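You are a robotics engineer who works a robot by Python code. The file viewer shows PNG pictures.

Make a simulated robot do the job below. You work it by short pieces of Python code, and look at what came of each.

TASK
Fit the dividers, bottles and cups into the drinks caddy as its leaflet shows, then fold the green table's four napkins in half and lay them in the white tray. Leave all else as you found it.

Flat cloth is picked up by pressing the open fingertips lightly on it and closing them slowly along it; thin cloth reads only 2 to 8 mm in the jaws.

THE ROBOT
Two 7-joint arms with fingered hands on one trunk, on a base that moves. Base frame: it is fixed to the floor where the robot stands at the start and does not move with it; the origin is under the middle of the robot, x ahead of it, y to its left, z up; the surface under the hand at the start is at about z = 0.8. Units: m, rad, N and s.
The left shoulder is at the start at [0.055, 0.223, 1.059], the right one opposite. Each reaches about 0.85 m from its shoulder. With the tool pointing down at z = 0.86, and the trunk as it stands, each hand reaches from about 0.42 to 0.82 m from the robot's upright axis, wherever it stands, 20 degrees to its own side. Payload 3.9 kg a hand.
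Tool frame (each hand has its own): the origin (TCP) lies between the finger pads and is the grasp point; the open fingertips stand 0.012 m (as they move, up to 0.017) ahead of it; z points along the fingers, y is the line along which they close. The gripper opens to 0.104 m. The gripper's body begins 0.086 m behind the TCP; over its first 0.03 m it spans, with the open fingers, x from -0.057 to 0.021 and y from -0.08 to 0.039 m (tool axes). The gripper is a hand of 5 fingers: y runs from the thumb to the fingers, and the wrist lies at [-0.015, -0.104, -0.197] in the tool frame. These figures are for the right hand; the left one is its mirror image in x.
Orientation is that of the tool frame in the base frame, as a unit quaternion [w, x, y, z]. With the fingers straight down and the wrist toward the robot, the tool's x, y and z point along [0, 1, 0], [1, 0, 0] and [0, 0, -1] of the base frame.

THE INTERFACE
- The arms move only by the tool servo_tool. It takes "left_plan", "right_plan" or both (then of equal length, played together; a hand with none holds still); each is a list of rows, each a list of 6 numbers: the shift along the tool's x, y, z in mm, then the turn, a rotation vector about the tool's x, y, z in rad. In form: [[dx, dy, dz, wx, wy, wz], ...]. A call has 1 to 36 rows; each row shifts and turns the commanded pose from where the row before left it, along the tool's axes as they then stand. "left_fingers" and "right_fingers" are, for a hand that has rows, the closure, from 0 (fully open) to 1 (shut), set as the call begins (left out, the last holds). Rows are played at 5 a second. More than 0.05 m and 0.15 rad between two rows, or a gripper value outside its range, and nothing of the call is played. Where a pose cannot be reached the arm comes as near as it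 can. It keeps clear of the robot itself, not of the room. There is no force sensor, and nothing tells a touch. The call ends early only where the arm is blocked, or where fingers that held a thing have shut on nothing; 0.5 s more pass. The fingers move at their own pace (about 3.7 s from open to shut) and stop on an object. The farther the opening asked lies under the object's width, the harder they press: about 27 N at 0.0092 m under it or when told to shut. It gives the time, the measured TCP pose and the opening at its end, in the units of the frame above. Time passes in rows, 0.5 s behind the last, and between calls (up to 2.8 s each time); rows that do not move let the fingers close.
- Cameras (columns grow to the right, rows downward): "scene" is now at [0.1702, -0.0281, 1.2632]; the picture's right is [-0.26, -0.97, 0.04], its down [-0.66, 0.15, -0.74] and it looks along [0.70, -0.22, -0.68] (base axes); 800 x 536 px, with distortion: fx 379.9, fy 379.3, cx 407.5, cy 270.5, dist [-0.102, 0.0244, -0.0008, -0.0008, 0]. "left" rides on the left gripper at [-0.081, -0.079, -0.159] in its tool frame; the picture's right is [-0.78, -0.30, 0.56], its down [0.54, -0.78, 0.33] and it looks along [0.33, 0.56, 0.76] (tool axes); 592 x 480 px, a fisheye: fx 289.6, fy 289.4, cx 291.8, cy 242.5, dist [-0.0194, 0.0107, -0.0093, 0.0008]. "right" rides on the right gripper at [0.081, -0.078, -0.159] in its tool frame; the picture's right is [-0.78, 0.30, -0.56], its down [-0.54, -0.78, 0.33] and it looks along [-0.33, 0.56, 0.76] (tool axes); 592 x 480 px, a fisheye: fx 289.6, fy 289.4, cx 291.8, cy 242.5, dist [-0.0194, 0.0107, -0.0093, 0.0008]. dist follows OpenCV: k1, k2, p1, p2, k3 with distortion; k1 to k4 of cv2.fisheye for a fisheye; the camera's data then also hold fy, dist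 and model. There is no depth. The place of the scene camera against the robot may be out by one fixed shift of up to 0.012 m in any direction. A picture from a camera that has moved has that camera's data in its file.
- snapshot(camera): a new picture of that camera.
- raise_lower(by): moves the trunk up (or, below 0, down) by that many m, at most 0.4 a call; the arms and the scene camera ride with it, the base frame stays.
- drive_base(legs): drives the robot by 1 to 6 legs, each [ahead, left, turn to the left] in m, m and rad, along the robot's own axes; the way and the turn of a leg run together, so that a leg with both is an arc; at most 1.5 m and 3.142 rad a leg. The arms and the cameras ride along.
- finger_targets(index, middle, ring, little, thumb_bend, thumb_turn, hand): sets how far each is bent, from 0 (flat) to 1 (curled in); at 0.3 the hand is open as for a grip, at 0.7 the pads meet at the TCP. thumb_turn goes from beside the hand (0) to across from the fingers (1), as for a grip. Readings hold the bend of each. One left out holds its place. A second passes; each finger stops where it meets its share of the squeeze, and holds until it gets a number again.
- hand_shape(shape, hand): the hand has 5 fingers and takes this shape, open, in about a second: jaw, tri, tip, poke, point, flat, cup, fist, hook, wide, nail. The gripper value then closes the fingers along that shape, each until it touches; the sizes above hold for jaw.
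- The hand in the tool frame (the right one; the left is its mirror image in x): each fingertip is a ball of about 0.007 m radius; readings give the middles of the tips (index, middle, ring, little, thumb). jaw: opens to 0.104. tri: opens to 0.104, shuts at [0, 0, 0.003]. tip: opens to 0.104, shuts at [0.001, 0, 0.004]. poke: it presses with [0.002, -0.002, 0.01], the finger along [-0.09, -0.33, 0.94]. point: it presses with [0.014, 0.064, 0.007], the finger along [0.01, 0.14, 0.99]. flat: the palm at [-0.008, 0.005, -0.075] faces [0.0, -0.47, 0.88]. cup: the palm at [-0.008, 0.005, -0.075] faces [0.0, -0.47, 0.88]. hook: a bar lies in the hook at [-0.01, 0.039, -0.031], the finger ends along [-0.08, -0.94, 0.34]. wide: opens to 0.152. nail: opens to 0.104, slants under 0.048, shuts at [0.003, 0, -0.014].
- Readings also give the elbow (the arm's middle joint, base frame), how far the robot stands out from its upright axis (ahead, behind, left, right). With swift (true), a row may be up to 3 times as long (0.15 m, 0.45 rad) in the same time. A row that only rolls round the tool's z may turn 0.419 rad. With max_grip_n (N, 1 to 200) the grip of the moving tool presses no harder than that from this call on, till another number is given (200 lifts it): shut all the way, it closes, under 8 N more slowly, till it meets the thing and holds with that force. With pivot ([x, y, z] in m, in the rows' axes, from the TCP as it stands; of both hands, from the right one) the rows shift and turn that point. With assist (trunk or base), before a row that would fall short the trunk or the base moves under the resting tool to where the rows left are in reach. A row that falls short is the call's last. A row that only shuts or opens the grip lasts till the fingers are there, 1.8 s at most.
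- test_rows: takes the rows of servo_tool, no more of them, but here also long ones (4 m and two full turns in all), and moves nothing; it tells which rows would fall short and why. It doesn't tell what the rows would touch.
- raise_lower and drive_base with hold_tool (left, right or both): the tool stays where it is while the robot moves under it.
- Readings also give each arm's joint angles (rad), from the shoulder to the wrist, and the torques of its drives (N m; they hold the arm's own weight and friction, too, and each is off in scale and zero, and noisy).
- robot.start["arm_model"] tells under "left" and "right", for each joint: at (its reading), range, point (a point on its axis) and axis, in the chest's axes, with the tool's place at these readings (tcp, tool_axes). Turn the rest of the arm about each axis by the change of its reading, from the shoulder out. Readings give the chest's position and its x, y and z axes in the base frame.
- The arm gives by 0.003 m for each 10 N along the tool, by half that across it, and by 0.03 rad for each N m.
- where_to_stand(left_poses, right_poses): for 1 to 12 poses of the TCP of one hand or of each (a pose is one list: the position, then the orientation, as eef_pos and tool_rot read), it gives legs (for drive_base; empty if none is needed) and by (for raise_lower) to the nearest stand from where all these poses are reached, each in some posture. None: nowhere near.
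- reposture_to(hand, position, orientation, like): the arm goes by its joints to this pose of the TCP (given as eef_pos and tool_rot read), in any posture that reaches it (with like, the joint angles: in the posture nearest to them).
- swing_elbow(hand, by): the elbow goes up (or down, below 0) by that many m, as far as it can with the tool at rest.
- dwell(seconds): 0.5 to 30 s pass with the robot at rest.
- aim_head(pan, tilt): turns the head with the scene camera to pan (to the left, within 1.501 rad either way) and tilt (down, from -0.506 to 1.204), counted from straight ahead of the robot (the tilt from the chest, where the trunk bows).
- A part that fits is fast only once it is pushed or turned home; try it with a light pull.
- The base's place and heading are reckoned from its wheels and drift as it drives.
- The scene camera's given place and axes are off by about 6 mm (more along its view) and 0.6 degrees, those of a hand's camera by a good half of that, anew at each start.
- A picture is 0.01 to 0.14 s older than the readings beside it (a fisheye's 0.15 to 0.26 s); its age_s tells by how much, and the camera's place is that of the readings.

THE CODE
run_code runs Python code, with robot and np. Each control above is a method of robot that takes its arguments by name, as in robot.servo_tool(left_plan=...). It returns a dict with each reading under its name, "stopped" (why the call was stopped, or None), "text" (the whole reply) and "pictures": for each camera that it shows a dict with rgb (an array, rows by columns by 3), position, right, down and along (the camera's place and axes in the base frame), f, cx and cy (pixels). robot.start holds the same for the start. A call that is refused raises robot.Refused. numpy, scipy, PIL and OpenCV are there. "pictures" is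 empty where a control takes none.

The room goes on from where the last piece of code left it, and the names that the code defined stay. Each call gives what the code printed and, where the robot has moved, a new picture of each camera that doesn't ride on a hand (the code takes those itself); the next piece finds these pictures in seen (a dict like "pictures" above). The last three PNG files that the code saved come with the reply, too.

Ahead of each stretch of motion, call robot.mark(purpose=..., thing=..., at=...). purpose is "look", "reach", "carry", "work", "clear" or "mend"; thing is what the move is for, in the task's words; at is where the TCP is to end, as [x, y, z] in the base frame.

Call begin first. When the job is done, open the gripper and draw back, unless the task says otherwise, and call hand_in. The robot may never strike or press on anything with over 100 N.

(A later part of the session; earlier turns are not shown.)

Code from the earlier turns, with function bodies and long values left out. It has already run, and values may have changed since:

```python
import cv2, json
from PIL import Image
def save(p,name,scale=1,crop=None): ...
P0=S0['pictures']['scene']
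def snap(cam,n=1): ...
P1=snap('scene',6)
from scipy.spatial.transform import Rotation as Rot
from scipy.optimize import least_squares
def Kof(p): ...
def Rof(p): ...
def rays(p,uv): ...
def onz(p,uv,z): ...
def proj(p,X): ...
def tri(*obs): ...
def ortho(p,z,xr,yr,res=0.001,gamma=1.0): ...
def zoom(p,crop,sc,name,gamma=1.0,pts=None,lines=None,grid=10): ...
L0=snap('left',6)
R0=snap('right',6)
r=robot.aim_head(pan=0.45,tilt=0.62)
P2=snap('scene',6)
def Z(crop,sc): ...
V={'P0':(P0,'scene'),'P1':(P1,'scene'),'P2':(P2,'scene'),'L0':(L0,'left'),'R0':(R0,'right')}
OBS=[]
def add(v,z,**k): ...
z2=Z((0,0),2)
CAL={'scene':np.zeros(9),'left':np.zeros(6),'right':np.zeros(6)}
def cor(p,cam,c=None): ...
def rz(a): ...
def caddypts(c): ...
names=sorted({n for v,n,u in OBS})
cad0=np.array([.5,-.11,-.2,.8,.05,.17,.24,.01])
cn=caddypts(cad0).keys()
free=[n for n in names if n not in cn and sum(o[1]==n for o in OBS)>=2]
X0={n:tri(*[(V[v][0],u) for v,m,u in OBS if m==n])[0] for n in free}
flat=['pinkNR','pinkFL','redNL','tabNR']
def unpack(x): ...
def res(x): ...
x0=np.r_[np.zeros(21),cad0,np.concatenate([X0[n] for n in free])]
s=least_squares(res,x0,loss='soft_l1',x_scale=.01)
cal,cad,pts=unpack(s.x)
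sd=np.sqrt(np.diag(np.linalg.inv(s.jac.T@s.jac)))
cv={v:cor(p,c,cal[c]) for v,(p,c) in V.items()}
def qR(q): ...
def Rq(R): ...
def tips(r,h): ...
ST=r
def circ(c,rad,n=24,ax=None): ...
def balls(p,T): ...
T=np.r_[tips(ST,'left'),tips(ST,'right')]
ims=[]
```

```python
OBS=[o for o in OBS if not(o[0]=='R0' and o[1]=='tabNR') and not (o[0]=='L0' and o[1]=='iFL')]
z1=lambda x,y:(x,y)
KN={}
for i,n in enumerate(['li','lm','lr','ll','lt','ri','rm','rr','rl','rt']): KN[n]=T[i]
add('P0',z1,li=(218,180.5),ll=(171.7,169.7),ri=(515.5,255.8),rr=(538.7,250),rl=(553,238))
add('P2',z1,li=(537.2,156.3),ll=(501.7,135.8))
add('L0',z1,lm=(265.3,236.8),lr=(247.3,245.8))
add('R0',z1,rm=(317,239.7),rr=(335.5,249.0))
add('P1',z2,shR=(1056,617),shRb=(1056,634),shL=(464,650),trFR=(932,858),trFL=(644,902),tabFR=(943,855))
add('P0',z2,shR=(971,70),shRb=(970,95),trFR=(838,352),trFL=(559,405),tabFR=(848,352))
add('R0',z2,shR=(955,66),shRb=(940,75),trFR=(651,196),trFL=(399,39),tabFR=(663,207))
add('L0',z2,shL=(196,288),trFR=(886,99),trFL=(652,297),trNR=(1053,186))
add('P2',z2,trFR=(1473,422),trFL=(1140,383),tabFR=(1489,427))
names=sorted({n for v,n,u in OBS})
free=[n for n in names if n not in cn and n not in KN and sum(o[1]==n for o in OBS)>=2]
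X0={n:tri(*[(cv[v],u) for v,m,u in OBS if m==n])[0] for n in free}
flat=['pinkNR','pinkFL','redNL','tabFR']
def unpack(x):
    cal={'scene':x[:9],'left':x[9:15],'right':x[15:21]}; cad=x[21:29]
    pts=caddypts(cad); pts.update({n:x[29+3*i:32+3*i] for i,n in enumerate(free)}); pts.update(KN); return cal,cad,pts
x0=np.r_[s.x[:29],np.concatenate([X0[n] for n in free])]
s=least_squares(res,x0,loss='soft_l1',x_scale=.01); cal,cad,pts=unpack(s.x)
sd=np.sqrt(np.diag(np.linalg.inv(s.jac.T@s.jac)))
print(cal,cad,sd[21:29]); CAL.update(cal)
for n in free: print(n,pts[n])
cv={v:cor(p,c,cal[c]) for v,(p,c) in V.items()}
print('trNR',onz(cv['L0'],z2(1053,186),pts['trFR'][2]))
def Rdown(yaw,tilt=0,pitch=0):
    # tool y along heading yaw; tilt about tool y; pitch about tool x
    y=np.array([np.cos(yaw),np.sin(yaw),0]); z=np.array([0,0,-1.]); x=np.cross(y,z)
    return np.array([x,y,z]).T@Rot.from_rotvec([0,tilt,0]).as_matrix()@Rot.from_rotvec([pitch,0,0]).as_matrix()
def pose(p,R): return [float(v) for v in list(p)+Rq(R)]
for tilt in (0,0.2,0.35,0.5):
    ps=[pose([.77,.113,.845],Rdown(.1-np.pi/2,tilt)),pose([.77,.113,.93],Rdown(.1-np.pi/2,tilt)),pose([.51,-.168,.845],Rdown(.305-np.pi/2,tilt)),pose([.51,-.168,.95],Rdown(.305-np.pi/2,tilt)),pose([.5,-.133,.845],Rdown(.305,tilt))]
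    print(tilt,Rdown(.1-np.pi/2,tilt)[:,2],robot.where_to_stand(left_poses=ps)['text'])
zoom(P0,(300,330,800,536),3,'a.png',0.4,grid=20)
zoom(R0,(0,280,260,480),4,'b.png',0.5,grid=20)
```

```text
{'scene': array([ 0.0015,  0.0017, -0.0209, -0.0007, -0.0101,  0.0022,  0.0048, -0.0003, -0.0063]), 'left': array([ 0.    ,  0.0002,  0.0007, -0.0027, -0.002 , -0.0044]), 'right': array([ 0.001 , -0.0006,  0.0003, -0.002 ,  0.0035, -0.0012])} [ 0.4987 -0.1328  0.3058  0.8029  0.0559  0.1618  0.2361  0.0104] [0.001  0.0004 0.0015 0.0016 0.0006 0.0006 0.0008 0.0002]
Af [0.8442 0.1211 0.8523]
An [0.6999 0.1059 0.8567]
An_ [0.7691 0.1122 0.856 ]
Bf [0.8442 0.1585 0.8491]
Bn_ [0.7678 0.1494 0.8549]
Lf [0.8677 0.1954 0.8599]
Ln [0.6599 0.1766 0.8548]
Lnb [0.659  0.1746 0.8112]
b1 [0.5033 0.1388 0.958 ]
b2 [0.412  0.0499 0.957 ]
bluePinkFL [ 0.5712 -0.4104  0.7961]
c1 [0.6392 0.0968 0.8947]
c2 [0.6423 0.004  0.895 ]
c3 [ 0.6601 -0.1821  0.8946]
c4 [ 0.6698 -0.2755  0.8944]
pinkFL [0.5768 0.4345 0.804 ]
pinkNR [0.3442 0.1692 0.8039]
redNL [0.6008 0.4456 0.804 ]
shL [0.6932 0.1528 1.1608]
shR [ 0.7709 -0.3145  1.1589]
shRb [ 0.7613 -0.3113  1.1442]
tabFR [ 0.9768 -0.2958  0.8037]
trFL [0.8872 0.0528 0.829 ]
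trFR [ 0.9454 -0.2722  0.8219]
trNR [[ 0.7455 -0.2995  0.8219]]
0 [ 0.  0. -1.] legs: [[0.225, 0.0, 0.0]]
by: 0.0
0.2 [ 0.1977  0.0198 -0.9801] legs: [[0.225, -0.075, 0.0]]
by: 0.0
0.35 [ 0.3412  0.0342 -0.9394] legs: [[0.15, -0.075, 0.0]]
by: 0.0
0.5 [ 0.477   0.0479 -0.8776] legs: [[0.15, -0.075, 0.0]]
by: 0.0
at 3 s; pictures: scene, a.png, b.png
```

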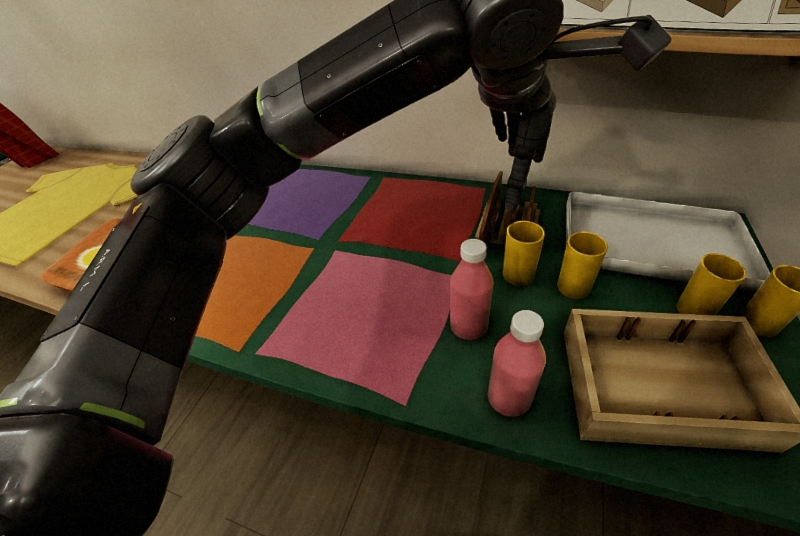

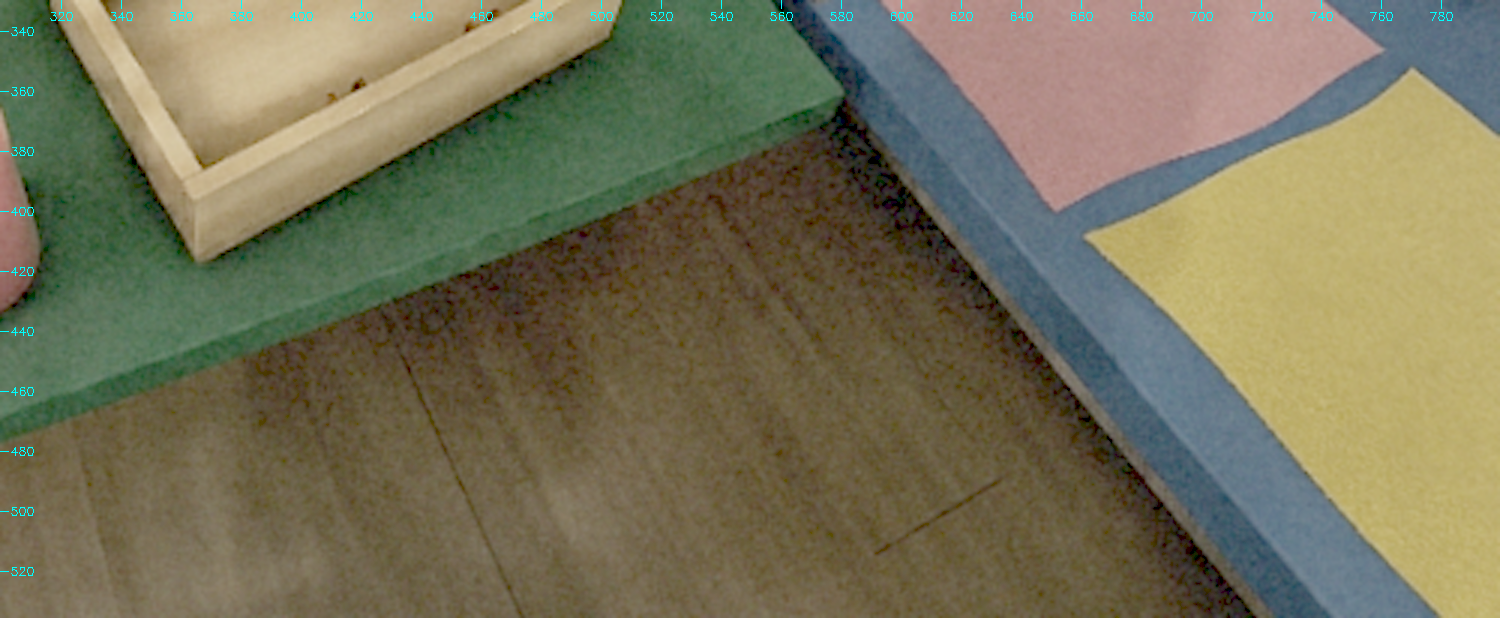

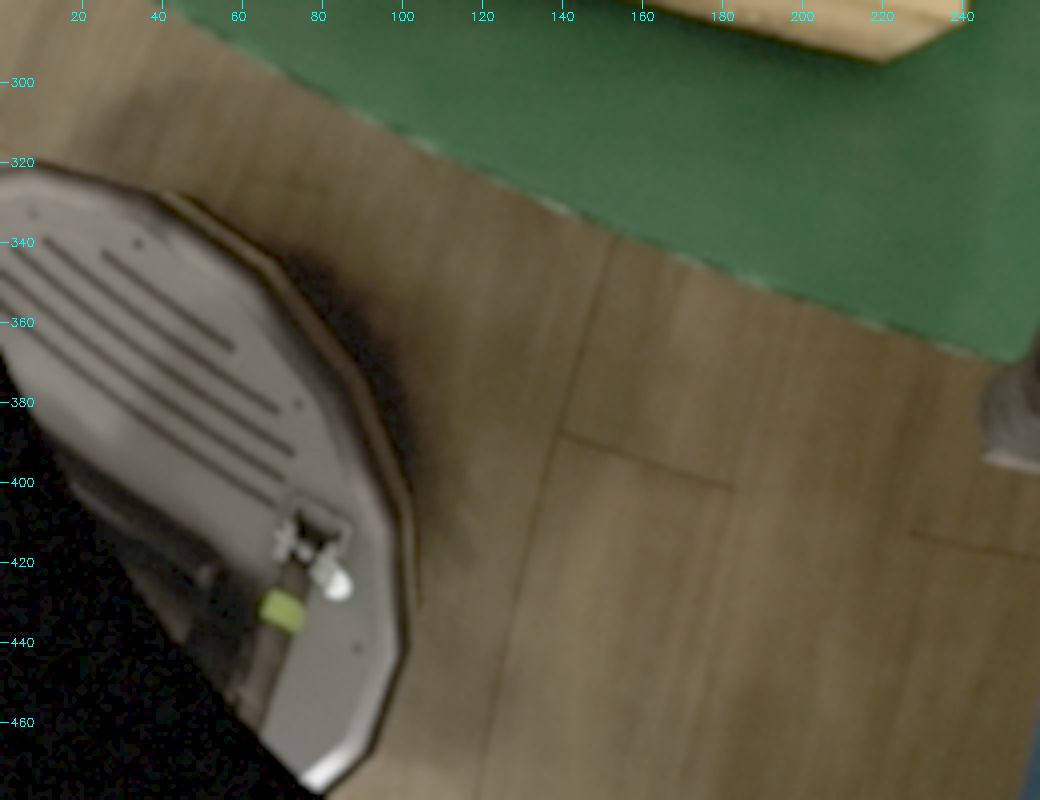

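```python
robot.mark(purpose='look',thing='room between robot and green table',at=ST['right_eef_pos'])
ST=robot.aim_head(pan=0.0,tilt=1.15)
P3=snap('scene',6); c3=cor(P3,'scene'); print(c3['position'],c3['along'])
lines=[[[x,-.3,.79],[x,.3,.79]] for x in(0,.1,.2,.3)]
zoom(c3,(0,0,800,536),2,'a.png',0.6,lines=lines,grid=50)
```

```text
[ 0.1276 -0.0028  1.2337] [ 0.2595  0.0109 -0.9657]
at 4 s; pictures: scene, a.png
```

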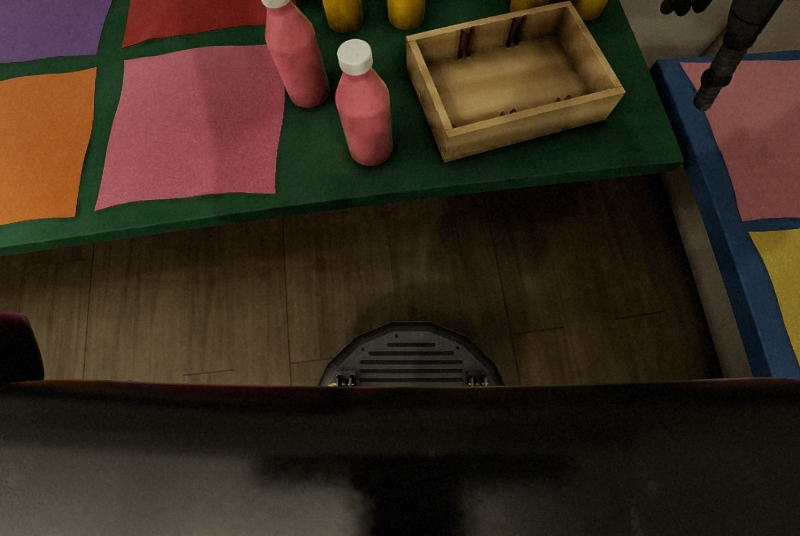

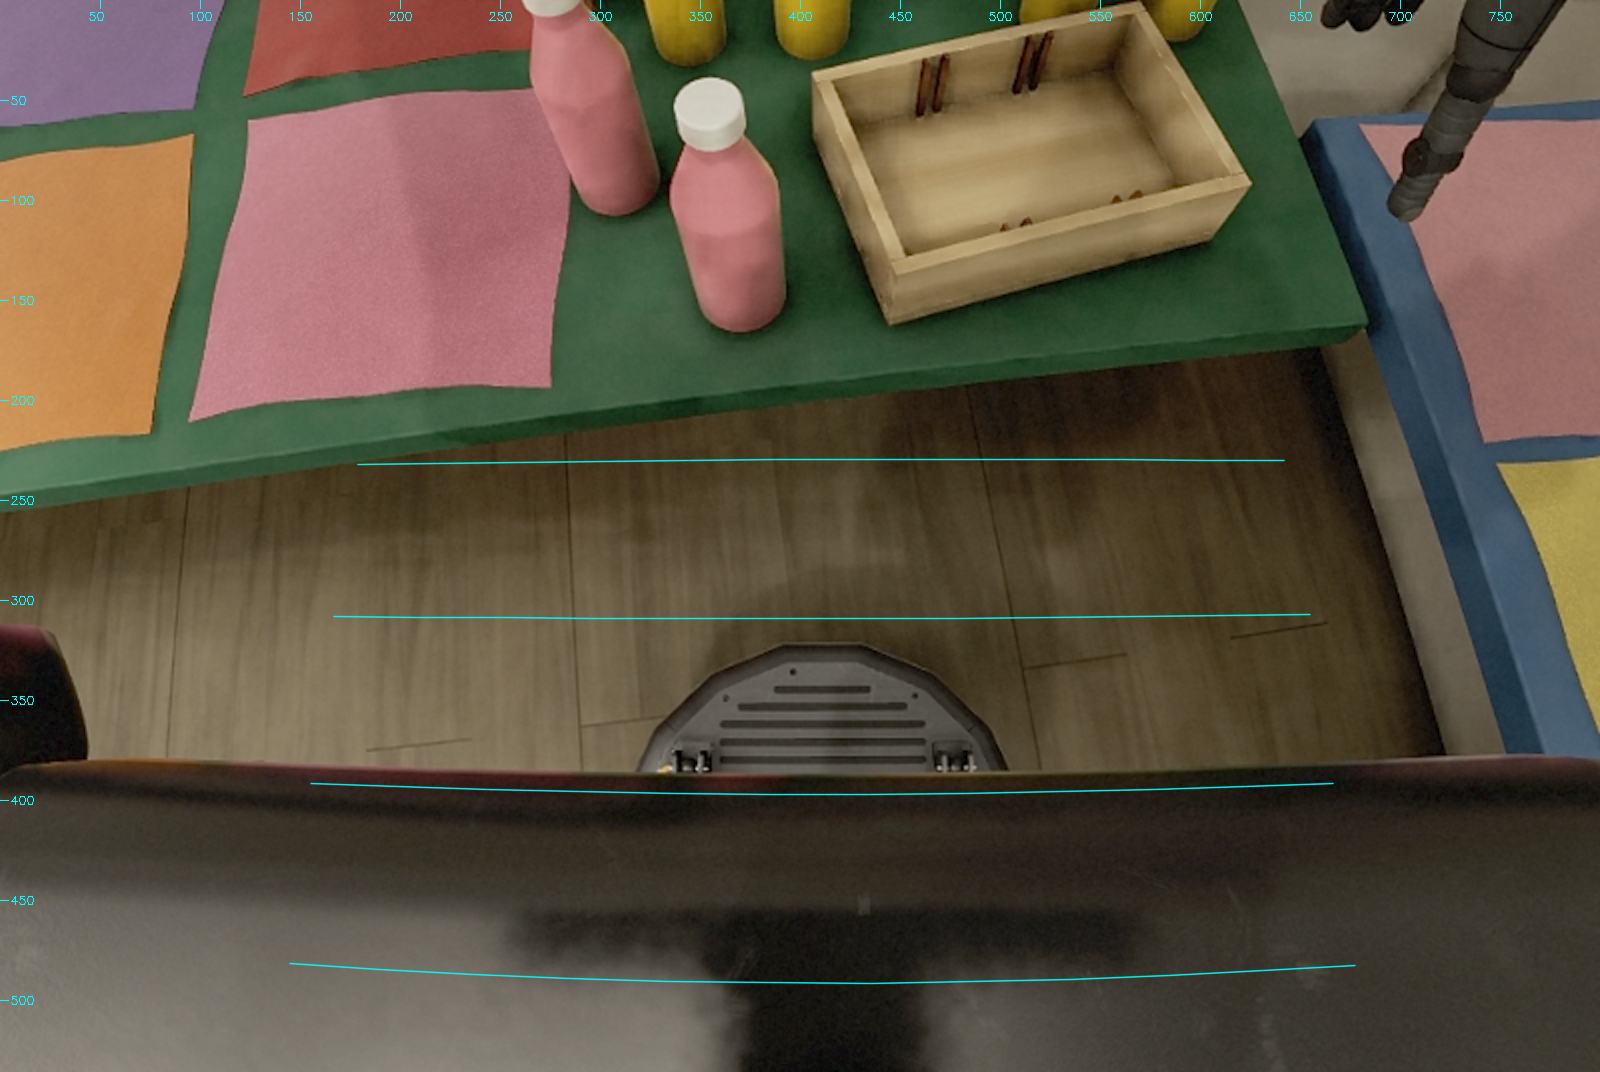

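```python
AM=robot.start['arm_model']
def fk(h,q,chest):
    m=AM[h]; R=np.eye(3); t=np.zeros(3); P=[];A=[]
    for i in range(7):
        a=np.array(m['axis'][i]);a/=np.linalg.norm(a);p=np.array(m['point'][i])
        P.append(R@p+t);A.append(R@a)
        Ri=Rot.from_rotvec(a*(q[i]-m['at'][i])).as_matrix(); t=R@(p-Ri@p)+t; R=R@Ri
    cp,cR=chest
    return cp+cR@(R@np.array(m['tcp'])+t), cR@R@np.array(m['tool_axes']).T, cp+np.array(P)@cR.T, np.array(A)@cR.T
def chestof(r): return np.array(r['chest position']),np.array(r['chest axes']).T
ch=chestof(ST)
for h in('left','right'):
    p,R,P,A=fk(h,ST[h+'_joint angles'],ch); print(p,ST[h+'_eef_pos'],'\n',P)
def ik(h,p,R,q0,chest,w=0.003):
    rg=np.array(AM[h]['range']); q0=np.clip(q0,rg[:,0]+.021,rg[:,1]-.021)
    def f(q):
        a,B,_,_=fk(h,q,chest); return np.r_[a-p,.2*Rot.from_matrix(B@R.T).as_rotvec(),w*(q-q0)]
    s=least_squares(f,q0,bounds=(rg[:,0]+.02,rg[:,1]-.02)); return s.x,np.linalg.norm(s.fun[:6])
p,R,P,A=fk('left',ST['left_joint angles'],ch)
c=cv['P1']
lines=[circ(P[5],.065,24,P[5]-c['position']),circ(P[5],.05,24,P[5]-c['position']),[P[5]-.06*A[5],P[5]+.06*A[5]],[P[3],P[5],P[6],p]]
zoom(c,(0,220,400,536),4,'a.png',0.5,lines=lines,grid=20)
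ims=[]
zoom(cv['P1'],(215,280,295,350),9,'t.png',0.6); ims.append(np.array(Image.open('t.png')))
zoom(cv['L0'],(80,90,160,160),9,'t.png',0.6); ims.append(np.array(Image.open('t.png')))
Image.fromarray(np.hstack(ims)).save('b.png')
for y in [(466,650),(1056,617),(500,585),(760,640)]: print(onz(cv['P1'],z2(*y),1.159))
print(onz(cv['L0'],z2(196,288),1.159),onz(cv['L0'],z2(225,303),1.144))
```

```text
[0.5744 0.1028 1.0288] [0.5763, 0.1023, 1.0272] 
 [[0.0548 0.1535 1.0587]
 [0.0548 0.223  1.0586]
 [0.1402 0.2705 1.069 ]
 [0.3477 0.365  1.1012]
 [0.399  0.2916 1.1429]
 [0.47   0.1174 1.2261]
 [0.5031 0.1175 1.1822]]
[ 0.4231 -0.2714  0.9607] [0.4249, -0.272, 0.9594] 
 [[ 0.0547 -0.1536  1.0587]
 [ 0.0547 -0.2231  1.0587]
 [ 0.0653 -0.3035  1.1141]
 [ 0.1094 -0.4874  1.2454]
 [ 0.1866 -0.4295  1.2239]
 [ 0.3188 -0.2864  1.1581]
 [ 0.3519 -0.2863  1.1141]]
[[0.7034 0.1543 1.159 ]]
[[ 0.7651 -0.3121  1.159 ]]
[[0.919  0.1866 1.159 ]]
[[ 0.7178 -0.054   1.159 ]]
[[0.7053 0.1611 1.159 ]] [[0.707  0.1617 1.144 ]]
at 4 s; pictures: a.png, t.png, b.png
```

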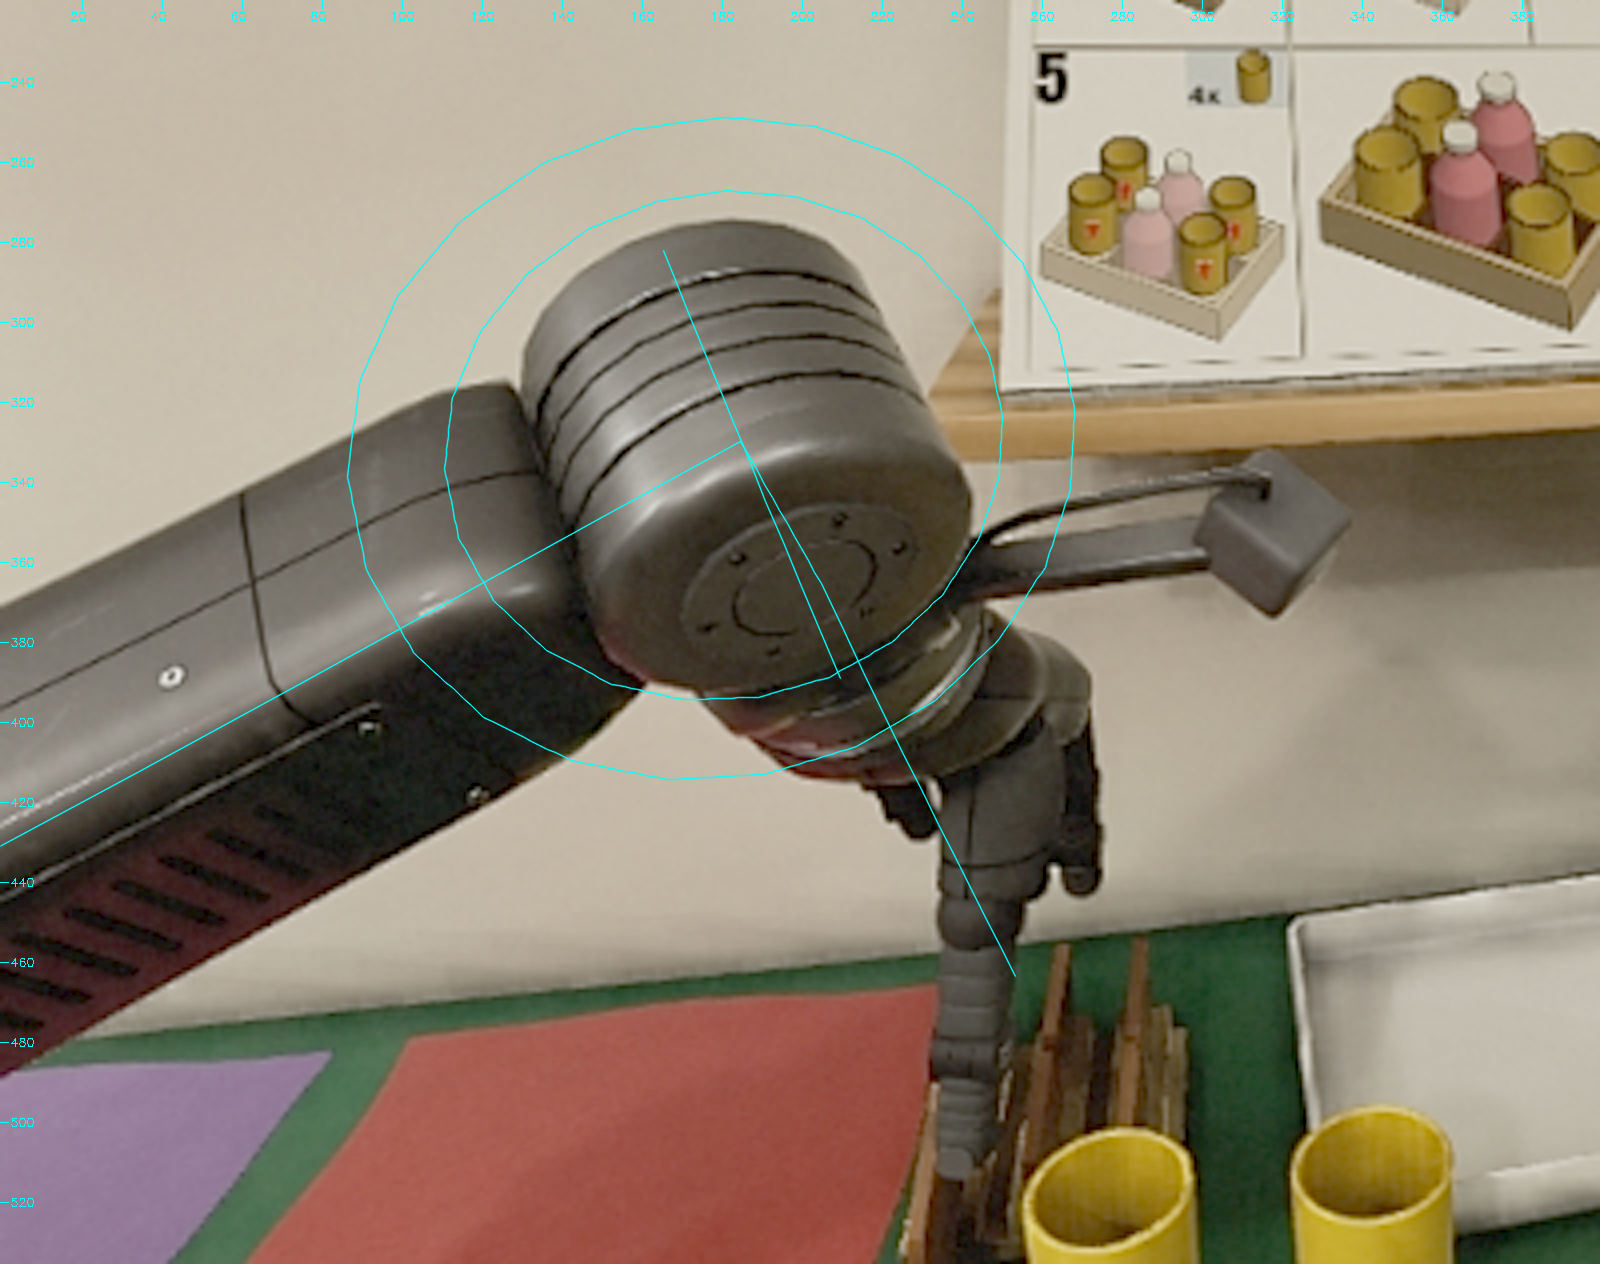

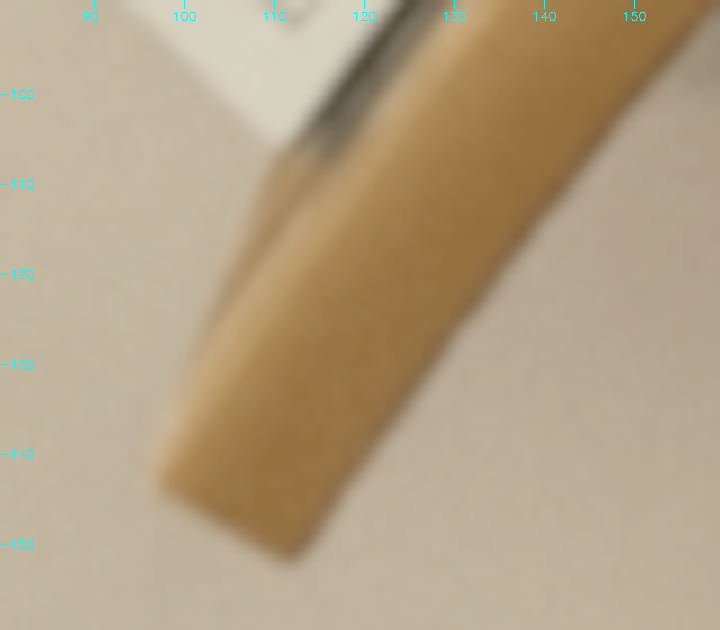

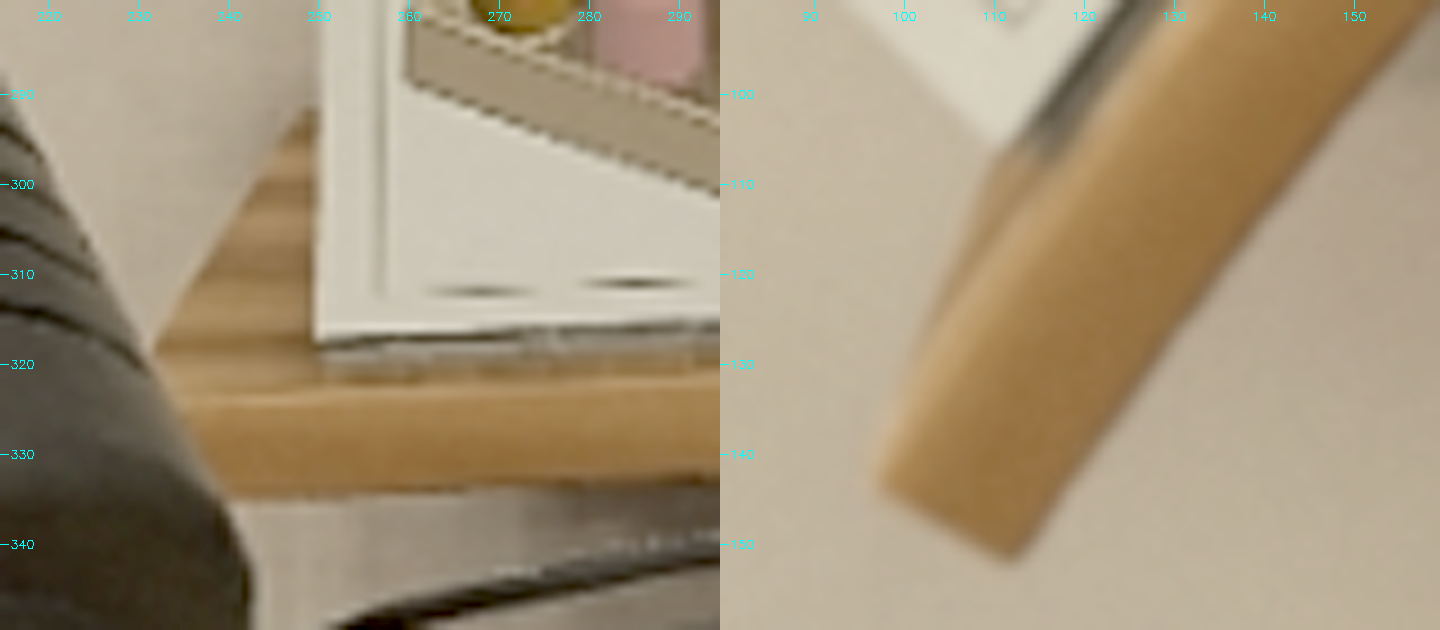

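```python
from scipy.spatial.transform import Slerp
from scipy.interpolate import CubicSpline, PchipInterpolator
CMD={h:(np.array(ST[h+'_eef_pos']),qR(ST[h+'_tool_rot'])) for h in('left','right')}
def meas(h,r=None):
    r=r or ST; return np.array(r[h+'_eef_pos']),qR(r[h+'_tool_rot'])
def dense(start,wps,rnd=0.03,N=400):
    Ps=np.array([start[0]]+[np.array(w[0],float) for w in wps]); Rs=[start[1]]
    for w in wps: Rs.append(w[1] if len(w)>1 and w[1] is not None else Rs[-1])
    Rs=Rot.from_matrix(np.array(Rs))
    d=np.maximum(np.linalg.norm(np.diff(Ps,axis=0),axis=1),(Rs[:-1].inv()*Rs[1:]).magnitude()*0.3)+1e-6
    k=np.r_[0,np.cumsum(d)]; u=np.linspace(0,k[-1],N)
    P=np.array([np.interp(u,k,Ps[:,i]) for i in range(3)]).T
    Q=Slerp(k,Rs)(np.clip(u,0,k[-1])).as_quat()
    for i in range(1,N):
        if Q[i]@Q[i-1]<0: Q[i]*=-1
    w=int(min(rnd/k[-1]*N,N//3))
    if w>0 and len(wps)>1:
        def sm(A):
            B=np.r_[2*A[0]-A[w:0:-1],A,2*A[-1]-A[-2:-w-2:-1]]; ker=np.hanning(2*w+3)[1:-1]; ker/=ker.sum()
            return np.array([np.convolve(B[:,i],ker,'valid') for i in range(A.shape[1])]).T
        P=sm(P);Q=sm(Q)
    return P,Rot.from_quat(Q)
def timing(start,wps,v=0.04,w=0.12,rnd=0.03,n=None,ease=True):
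    P,Rr=dense(start,wps,rnd)
    c=np.r_[0,np.cumsum(np.maximum(np.linalg.norm(np.diff(P,axis=0),axis=1)/v,(Rr[:-1].inv()*Rr[1:]).magnitude()/w)+1e-9)]
    def prof(n):
        if not ease or n<3: return np.ones(n)
        i=np.arange(n); return np.minimum(1,np.minimum((i+1)/2.5,(n-i)/3.))
    if n is None:
        n=1
        while prof(n).sum()<c[-1]-1e-3: n+=1
    s=np.cumsum(prof(n)); s=s/s[-1]*c[-1]
    u=np.interp(s,c,np.arange(len(c))); sl=Slerp(np.arange(len(c)),Rr)
    return [(np.array([np.interp(x,np.arange(len(c)),P[:,i]) for i in range(3)]),sl(min(x,len(c)-1)).as_matrix()) for x in u]
def torows(start,poses):
    p,R=start; rows=[]
    for q,S in poses:
        rows.append([float(x) for x in np.r_[R.T@(q-p)*1000,Rot.from_matrix(R.T@S).as_rotvec()]]); p,R=q,S
    return rows
def brief(r,hs=('left','right')):
    for h in hs:
        p,R=meas(h,r); cp,cR=CMD[h]
        print(h,'pos',p,'err mm',np.round((p-cp)*1000,1),'rot err',np.round(Rot.from_matrix(R@cR.T).as_rotvec(),3),'gap',r[h+'_finger_gap'],'elbow',r[h+'_elbow'],'\n   q',r[h+'_joint angles'],'tq',r[h+'_joint torques'])
    if r['stopped']: print('STOPPED',r['stopped'])
def play(L=None,R=None,lf=None,rf=None,quiet=False,**kw):
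    global ST
    pl={h:list(x) for h,x in(('left',L),('right',R)) if x is not None}
    n=max(len(x) for x in pl.values())
    for h in pl: pl[h]+= [pl[h][-1]]*(n-len(pl[h]))
    for i in range(0,n,36):
        a=dict(kw)
        for h in pl: a[h+'_plan']=torows(CMD[h],pl[h][i:i+36])
        if lf is not None: a['left_fingers']=lf
        if rf is not None: a['right_fingers']=rf
        ST=robot.servo_tool(**a)
        for h in pl: CMD[h]=pl[h][i:i+36][-1]
        if ST['stopped']: break
    if not quiet or ST['stopped']: brief(ST,pl.keys())
    if ST['stopped']:
        for h in pl: CMD[h]=meas(h)
        raise RuntimeError(ST['stopped'])
    return ST
def go(h,wps,f=None,v=0.04,w=0.12,rnd=0.03,n=None,ease=True,**kw):
    ps=timing(CMD[h],wps,v,w,rnd,n,ease)
    return play(L=ps,lf=f,**kw) if h=='left' else play(R=ps,rf=f,**kw)
def grip(h,f,n=1,**kw):
    ps=[CMD[h]]*n
    return play(L=ps,lf=f,**kw) if h=='left' else play(R=ps,rf=f,**kw)
def test(h,poses,start=None):
    rows=torows(start or CMD[h],poses)
    return robot.test_rows(**{h+'_plan':rows})['text']
# obstacles
ZT=0.803
def box(c,half,yaw): return lambda X:(lambda d:np.linalg.norm(np.maximum(d,0),axis=1)+np.minimum(d.max(1),0))(np.abs((X-np.array(c))@rz(yaw))-np.array(half))
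def cyl(xy,r,z0,z1): return lambda X:(lambda d:np.linalg.norm(np.maximum(d,0),axis=1)+np.minimum(d.max(1),0))(np.c_[np.linalg.norm(X[:,:2]-np.array(xy)[:2],axis=1)-r,np.abs(X[:,2]-(z0+z1)/2)-(z1-z0)/2])
def bottle(xy,z0):
    fs=[cyl(xy,.031,z0,z0+.108),cyl(xy,.025,z0,z0+.125),cyl(xy,.018,z0,z0+.156)]
    return lambda X:np.min([f(X) for f in fs],0)
OB={'table':box([.6,.2,ZT-.02],[.31,.56,.02],.11),'wall':box([1.047,0,1],[.1,2,1],.115),'shelf':box(np.array([.735,-.075,1.29])+rz(.115)@[.11,0,0],[.11,.24,.147],.115),
    'caddy':box([cad[0],cad[1],ZT+.028],[.081,.118,.028],cad[2])}
for n in('c1','c2','c3','c4'): OB[n]=cyl(pts[n],.026,ZT,.896)
for n in('b1','b2'): OB[n]=bottle(pts[n],ZT)
def handsph(h,gap=0.104):
    g=gap/2+.007; S=[]
    def seg(a,b,r0,r1,n,nm):
        for t in np.linspace(0,1,n): S.append((np.array(a)*(1-t)+np.array(b)*t,r0*(1-t)+r1*t,nm))
    seg([.015,-.104,-.197],[.015,-.071,-.153],.052,.04,3,'wrist'); seg([.015,-.055,-.13],[.015,-.04,-.115],.036,.034,2,'palm')
    for x in(-.002,.035): seg([x,-.03,-.105],[x,.015,-.08],.021,.018,3,'palm')
    for x,zt in((-.006,.004),(.011,.004),(.028,0),(.043,-.015)):
        m=[x,.04+.25*g,-.038 if x<.04 else -.045]; seg([x,.022,-.075],m,.011,.009,3,'fing'); seg(m,[x,g,zt],.009,.007,4,'fing')
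    m=[0,-.03-.4*g,-.04]; seg([0,-.045,-.085],m,.02,.013,3,'thumb'); seg(m,[0,-g,.003],.011,.007,4,'thumb')
    seg([-.02,-.08,-.165],[-.083,-.085,-.167],.012,.014,3,'cam'); seg([-.086,-.087,-.17],[-.086,-.087,-.17],.027,.027,1,'cam')
    C=np.array([s[0] for s in S]); 
    if h=='right': C=C*[-1,1,1]
    return C,np.array([s[1] for s in S]),[s[2] for s in S]
def check(h,poses,gap=0.104,held=None,q0=None,chest=None,thr=0.025,arm=True,skip=()):
    C,r,nm=handsph(h,gap); q=np.array(ST[h+'_joint angles']) if q0 is None else q0; chest=chest or chestof(ST); best={}; worst=0
    if held is not None: C=np.r_[C,held[0]]; r=np.r_[r,np.full(len(held[0]),held[1])]; nm=nm+['held']*len(held[0])
    for i,(p,R) in enumerate(poses):
        X=p+C@R.T; rr=r; nn=nm
        if arm:
            q,e=ik(h,p,R,q,chest); worst=max(worst,e); P=fk(h,q,chest)[2]
            X=np.r_[X,np.linspace(P[3],P[5],7)]; rr=np.r_[r,np.linspace(.06,.042,7)]; nn=nm+['arm']*7
        for k,f in OB.items():
            if k in skip: continue
            d=f(X)-rr
            for j in np.where(d<thr)[0]:
                key=(k,nn[j])
                if key not in best or d[j]<best[key][0]: best[key]=(round(float(d[j]),4),i)
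    print(h,len(poses),'rows; close:',best, ('ik err %.4f q %s elbow %s'%(worst,np.round(q,2),P[3]) if arm else ''))
    return q
YR=np.arctan2(*(pts['Af']-pts['An'])[[1,0]]); print(YR,np.arctan2(*(pts['Lf']-pts['Ln'])[[1,0]]))
TILT=0.45
RA=Rdown(.1-np.pi/2,TILT)
gA=pts['An_']+rz(.1)@[-.024,0,0]; gA[2]=.842
ps=timing(CMD['left'],[([.66,.105,.965],Rdown(-.95,.35)),(gA+[-.02,0,.09],RA),(gA+[0,0,.04],RA)])
q=check('left',ps+[(gA,RA)],.03)
print(test('left',ps+[(gA,RA)]))
Rc=Rdown(cad[2]-np.pi/2,TILT); pc=np.array([cad[0],cad[1],.842])+rz(cad[2])@[-.024,-.037,0]
ps2=timing((gA,RA),[(gA+[0,0,.06],RA),(gA+[-.02,0,.105],RA),([.62,-.03,.95],Rc),(pc+[0,0,.09],Rc),(pc,Rc)])
q=check('left',ps2,.006,q0=q)
print(test('left',[ps[len(ps)//2],(gA,RA)]+ps2))
```

```text
0.10473718308507059 0.09044453909212773
left 17 rows; close: {} ik err 0.0000 q [ 1.53  0.25 -1.09  0.66  1.59 -1.05 -1.4 ] elbow [0.3719 0.2885 1.0049]
every row is in reach
left fingertips at the last pose, as now bent (base frame): [[0.746, 0.052, 0.838], [0.762, 0.053, 0.845], [0.775, 0.053, 0.856], [0.78, 0.056, 0.88], [0.739, 0.169, 0.842]]
left 16 rows; close: {('caddy', 'fing'): (-0.0302, 15), ('caddy', 'thumb'): (-0.0267, 15), ('b2', 'arm'): (0.0023, 15)} ik err 0.0000 q [ 1.53  0.   -1.46  1.63  0.77 -1.19  0.27] elbow [0.3763 0.2039 0.9954]
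every row is in reach
left fingertips at the last pose, as now bent (base frame): [[0.499, -0.231, 0.839], [0.514, -0.227, 0.845], [0.528, -0.224, 0.856], [0.532, -0.22, 0.88], [0.469, -0.118, 0.842]]
at 4 s; pictures: scene
```

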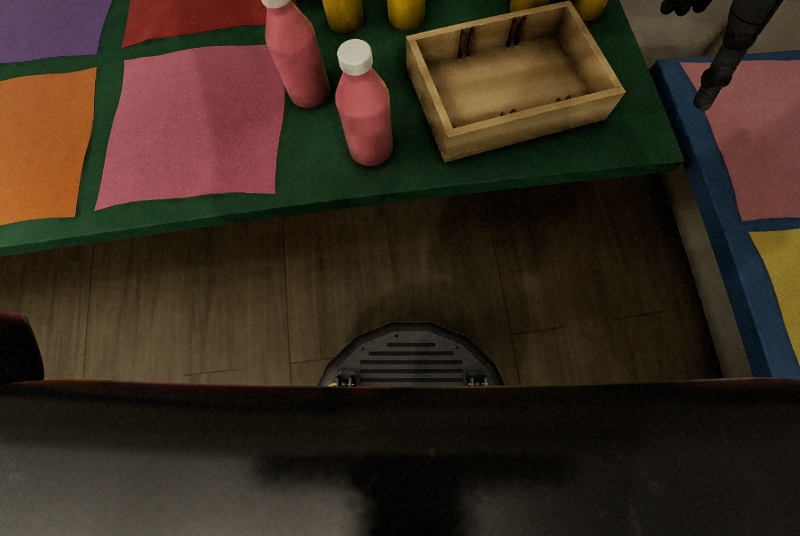

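```python
robot.mark(purpose='reach',thing='first short divider',at=[float(x) for x in gA])
ST=robot.aim_head(pan=-0.05,tilt=0.6)
ST=robot.hand_shape(shape='tri',hand='left'); print(ST['left_fingertips'],ST['left_bend'])
ST=play(L=ps,lf=0.72)
print(ST['left_fingertips'],ST['left_bend'],ST['chest position'],ST['chest axes'])
L1=snap('left',5); P4=snap('scene',5)
T1=tips(ST,'left')
dv=[[pts['An'],pts['Af']],[pts['Ln'],pts['Lf']]]
zoom(cor(L1,'left'),(150,120,500,450),4,'a.png',0.55,lines=dv+balls(cor(L1,'left'),T1),grid=20)
zoom(cor(P4,'scene'),(200,60,450,330),5,'b.png',0.55,grid=20)
```

```text
[[-0.0089, 0.0582, 0.0027], [0.0087, 0.0597, 0.0044], [0.025, -0.0067, -0.0499], [0.0356, -0.0084, -0.0557], [-0.0003, -0.0594, 0.0013]] [0.31, 0.3, 0.92, 0.93, 0.3, 0.97]
left pos [0.7446 0.1107 0.8839] err mm [-0.6  0.9  1.9] rot err [-0.002 -0.003  0.   ] gap 0.0293 elbow [0.373, 0.296, 1.024] 
   q [1.592, 0.278, -1.087, 0.707, 1.587, -1.11, -1.333] tq [21.48, 0.69, 3.02, 3.43, 0.21, 0.52, -0.1]
[[-0.009, 0.0207, 0.0034], [0.0076, 0.0218, 0.0045], [0.0249, -0.0072, -0.0552], [0.0359, -0.008, -0.0604], [0.0004, -0.0228, 0.0029]] [0.59, 0.59, 0.95, 0.96, 0.58, 1.0] [0.0176, -0.0009, 1.064] [[0.9874, 0.0002, -0.1585], [0.0, 1.0, 0.0008], [0.1585, -0.0008, 0.9874]]
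at 11 s; pictures: scene, a.png, b.png
```

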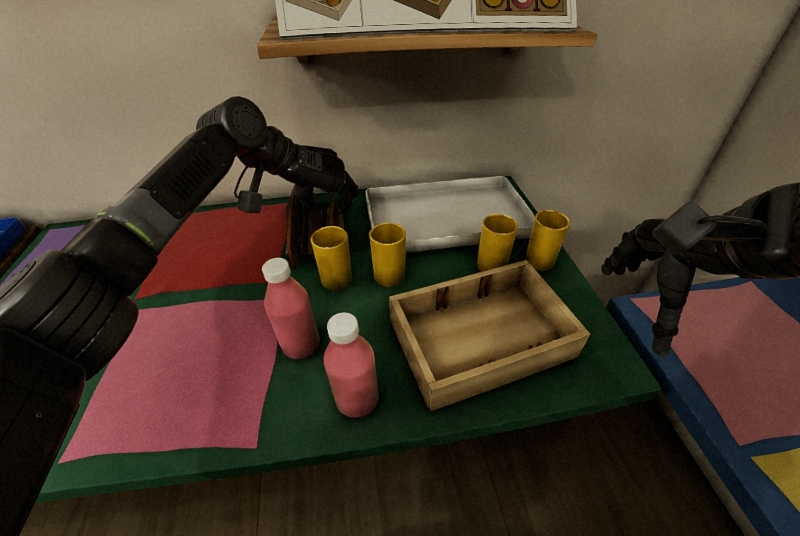

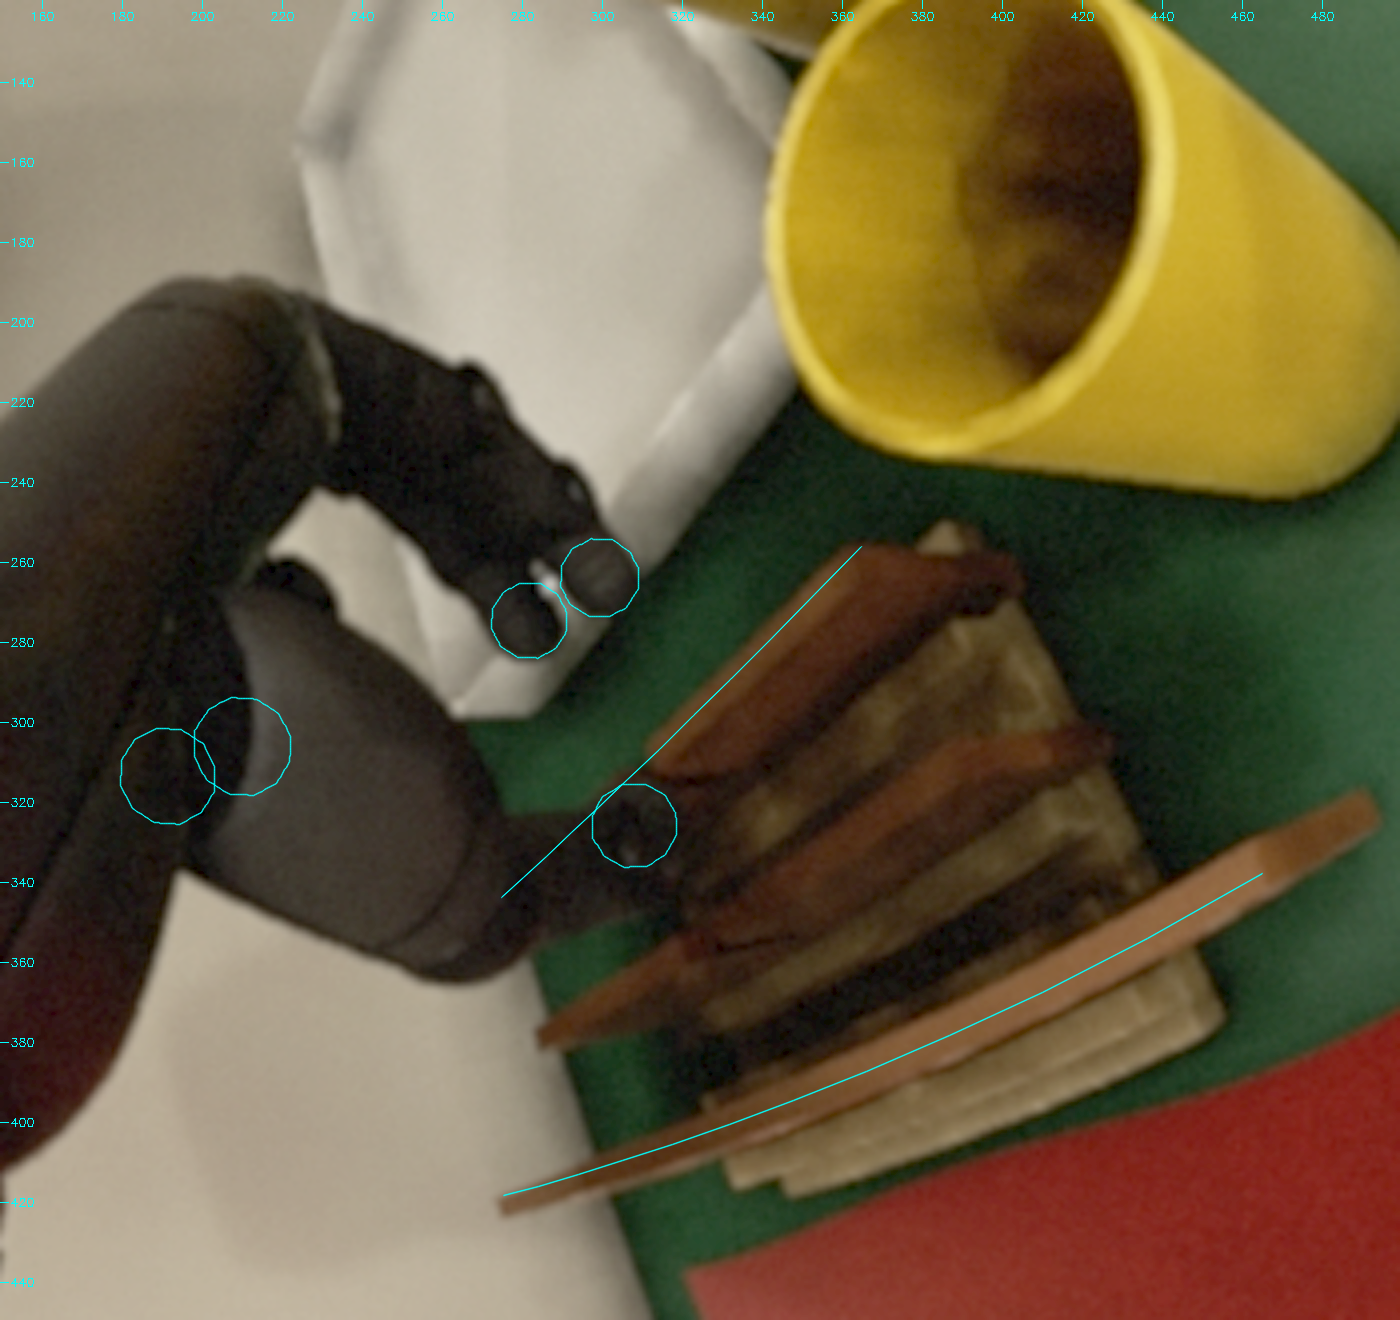

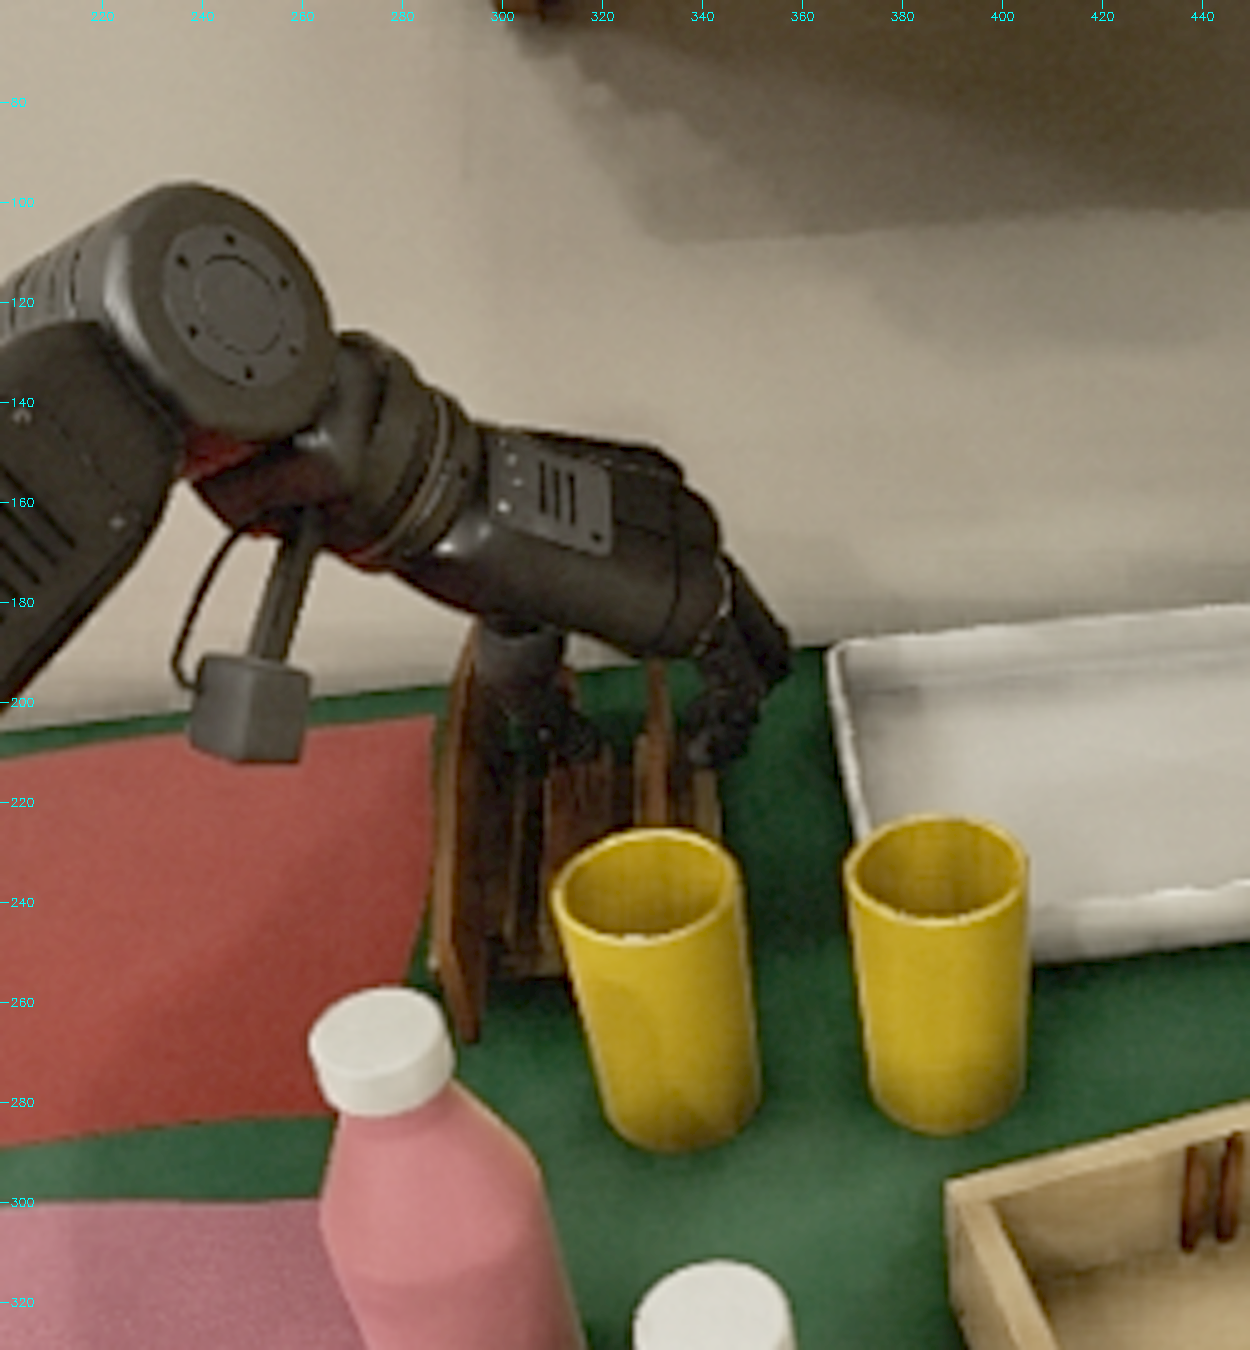

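```python
R1=snap('right',6); L1=snap('left',10); P4=snap('scene',10)
cL=cor(L1,'left'); cP=cor(P4,'scene'); cR=cor(R1,'right')
p,R=meas('left')
def toolgrid(p,R,x=0): 
    return [[p+R@[x,y,-.07],p+R@[x,y,.02]] for y in(-.06,-.04,-.02,0,.02,.04)]+[[p+R@[x,-.06,z],p+R@[x,.04,z]] for z in(-.06,-.04,-.02,0,.02)]
def planeview(c,p,R,x=0,yr=(-.08,.07),zr=(-.11,.04),res=.0002,gamma=.35):
    ys=np.arange(*yr,res); zs=np.arange(*zr,res); Zz,Y=np.meshgrid(zs,ys,indexing='ij')
    uv=proj(c,p+np.c_[np.full(Y.size,x),Y.ravel(),Zz.ravel()]@R.T).astype(np.float32).reshape(*Y.shape,2)
    im=cv2.remap(c['rgb'],uv[...,0],uv[...,1],cv2.INTER_CUBIC); im=(255*(im/255.)**gamma).astype(np.uint8)
    for y in np.arange(-.2,.2,.01):
        for z in np.arange(-.2,.2,.01):
            cv2.circle(im,(int(round((y-yr[0])/res)),int(round((z-zr[0])/res))),3 if abs(y)<1e-6 or abs(z)<1e-6 else 1,(0,255,255),-1)
    return im
Image.fromarray(np.hstack([planeview(cL,p,R),planeview(cP,p,R)])).save('a.png')
zoom(cL,(260,235,510,440),6,'b.png',0.5)
```

```text
at 11 s; pictures: a.png, b.png
```

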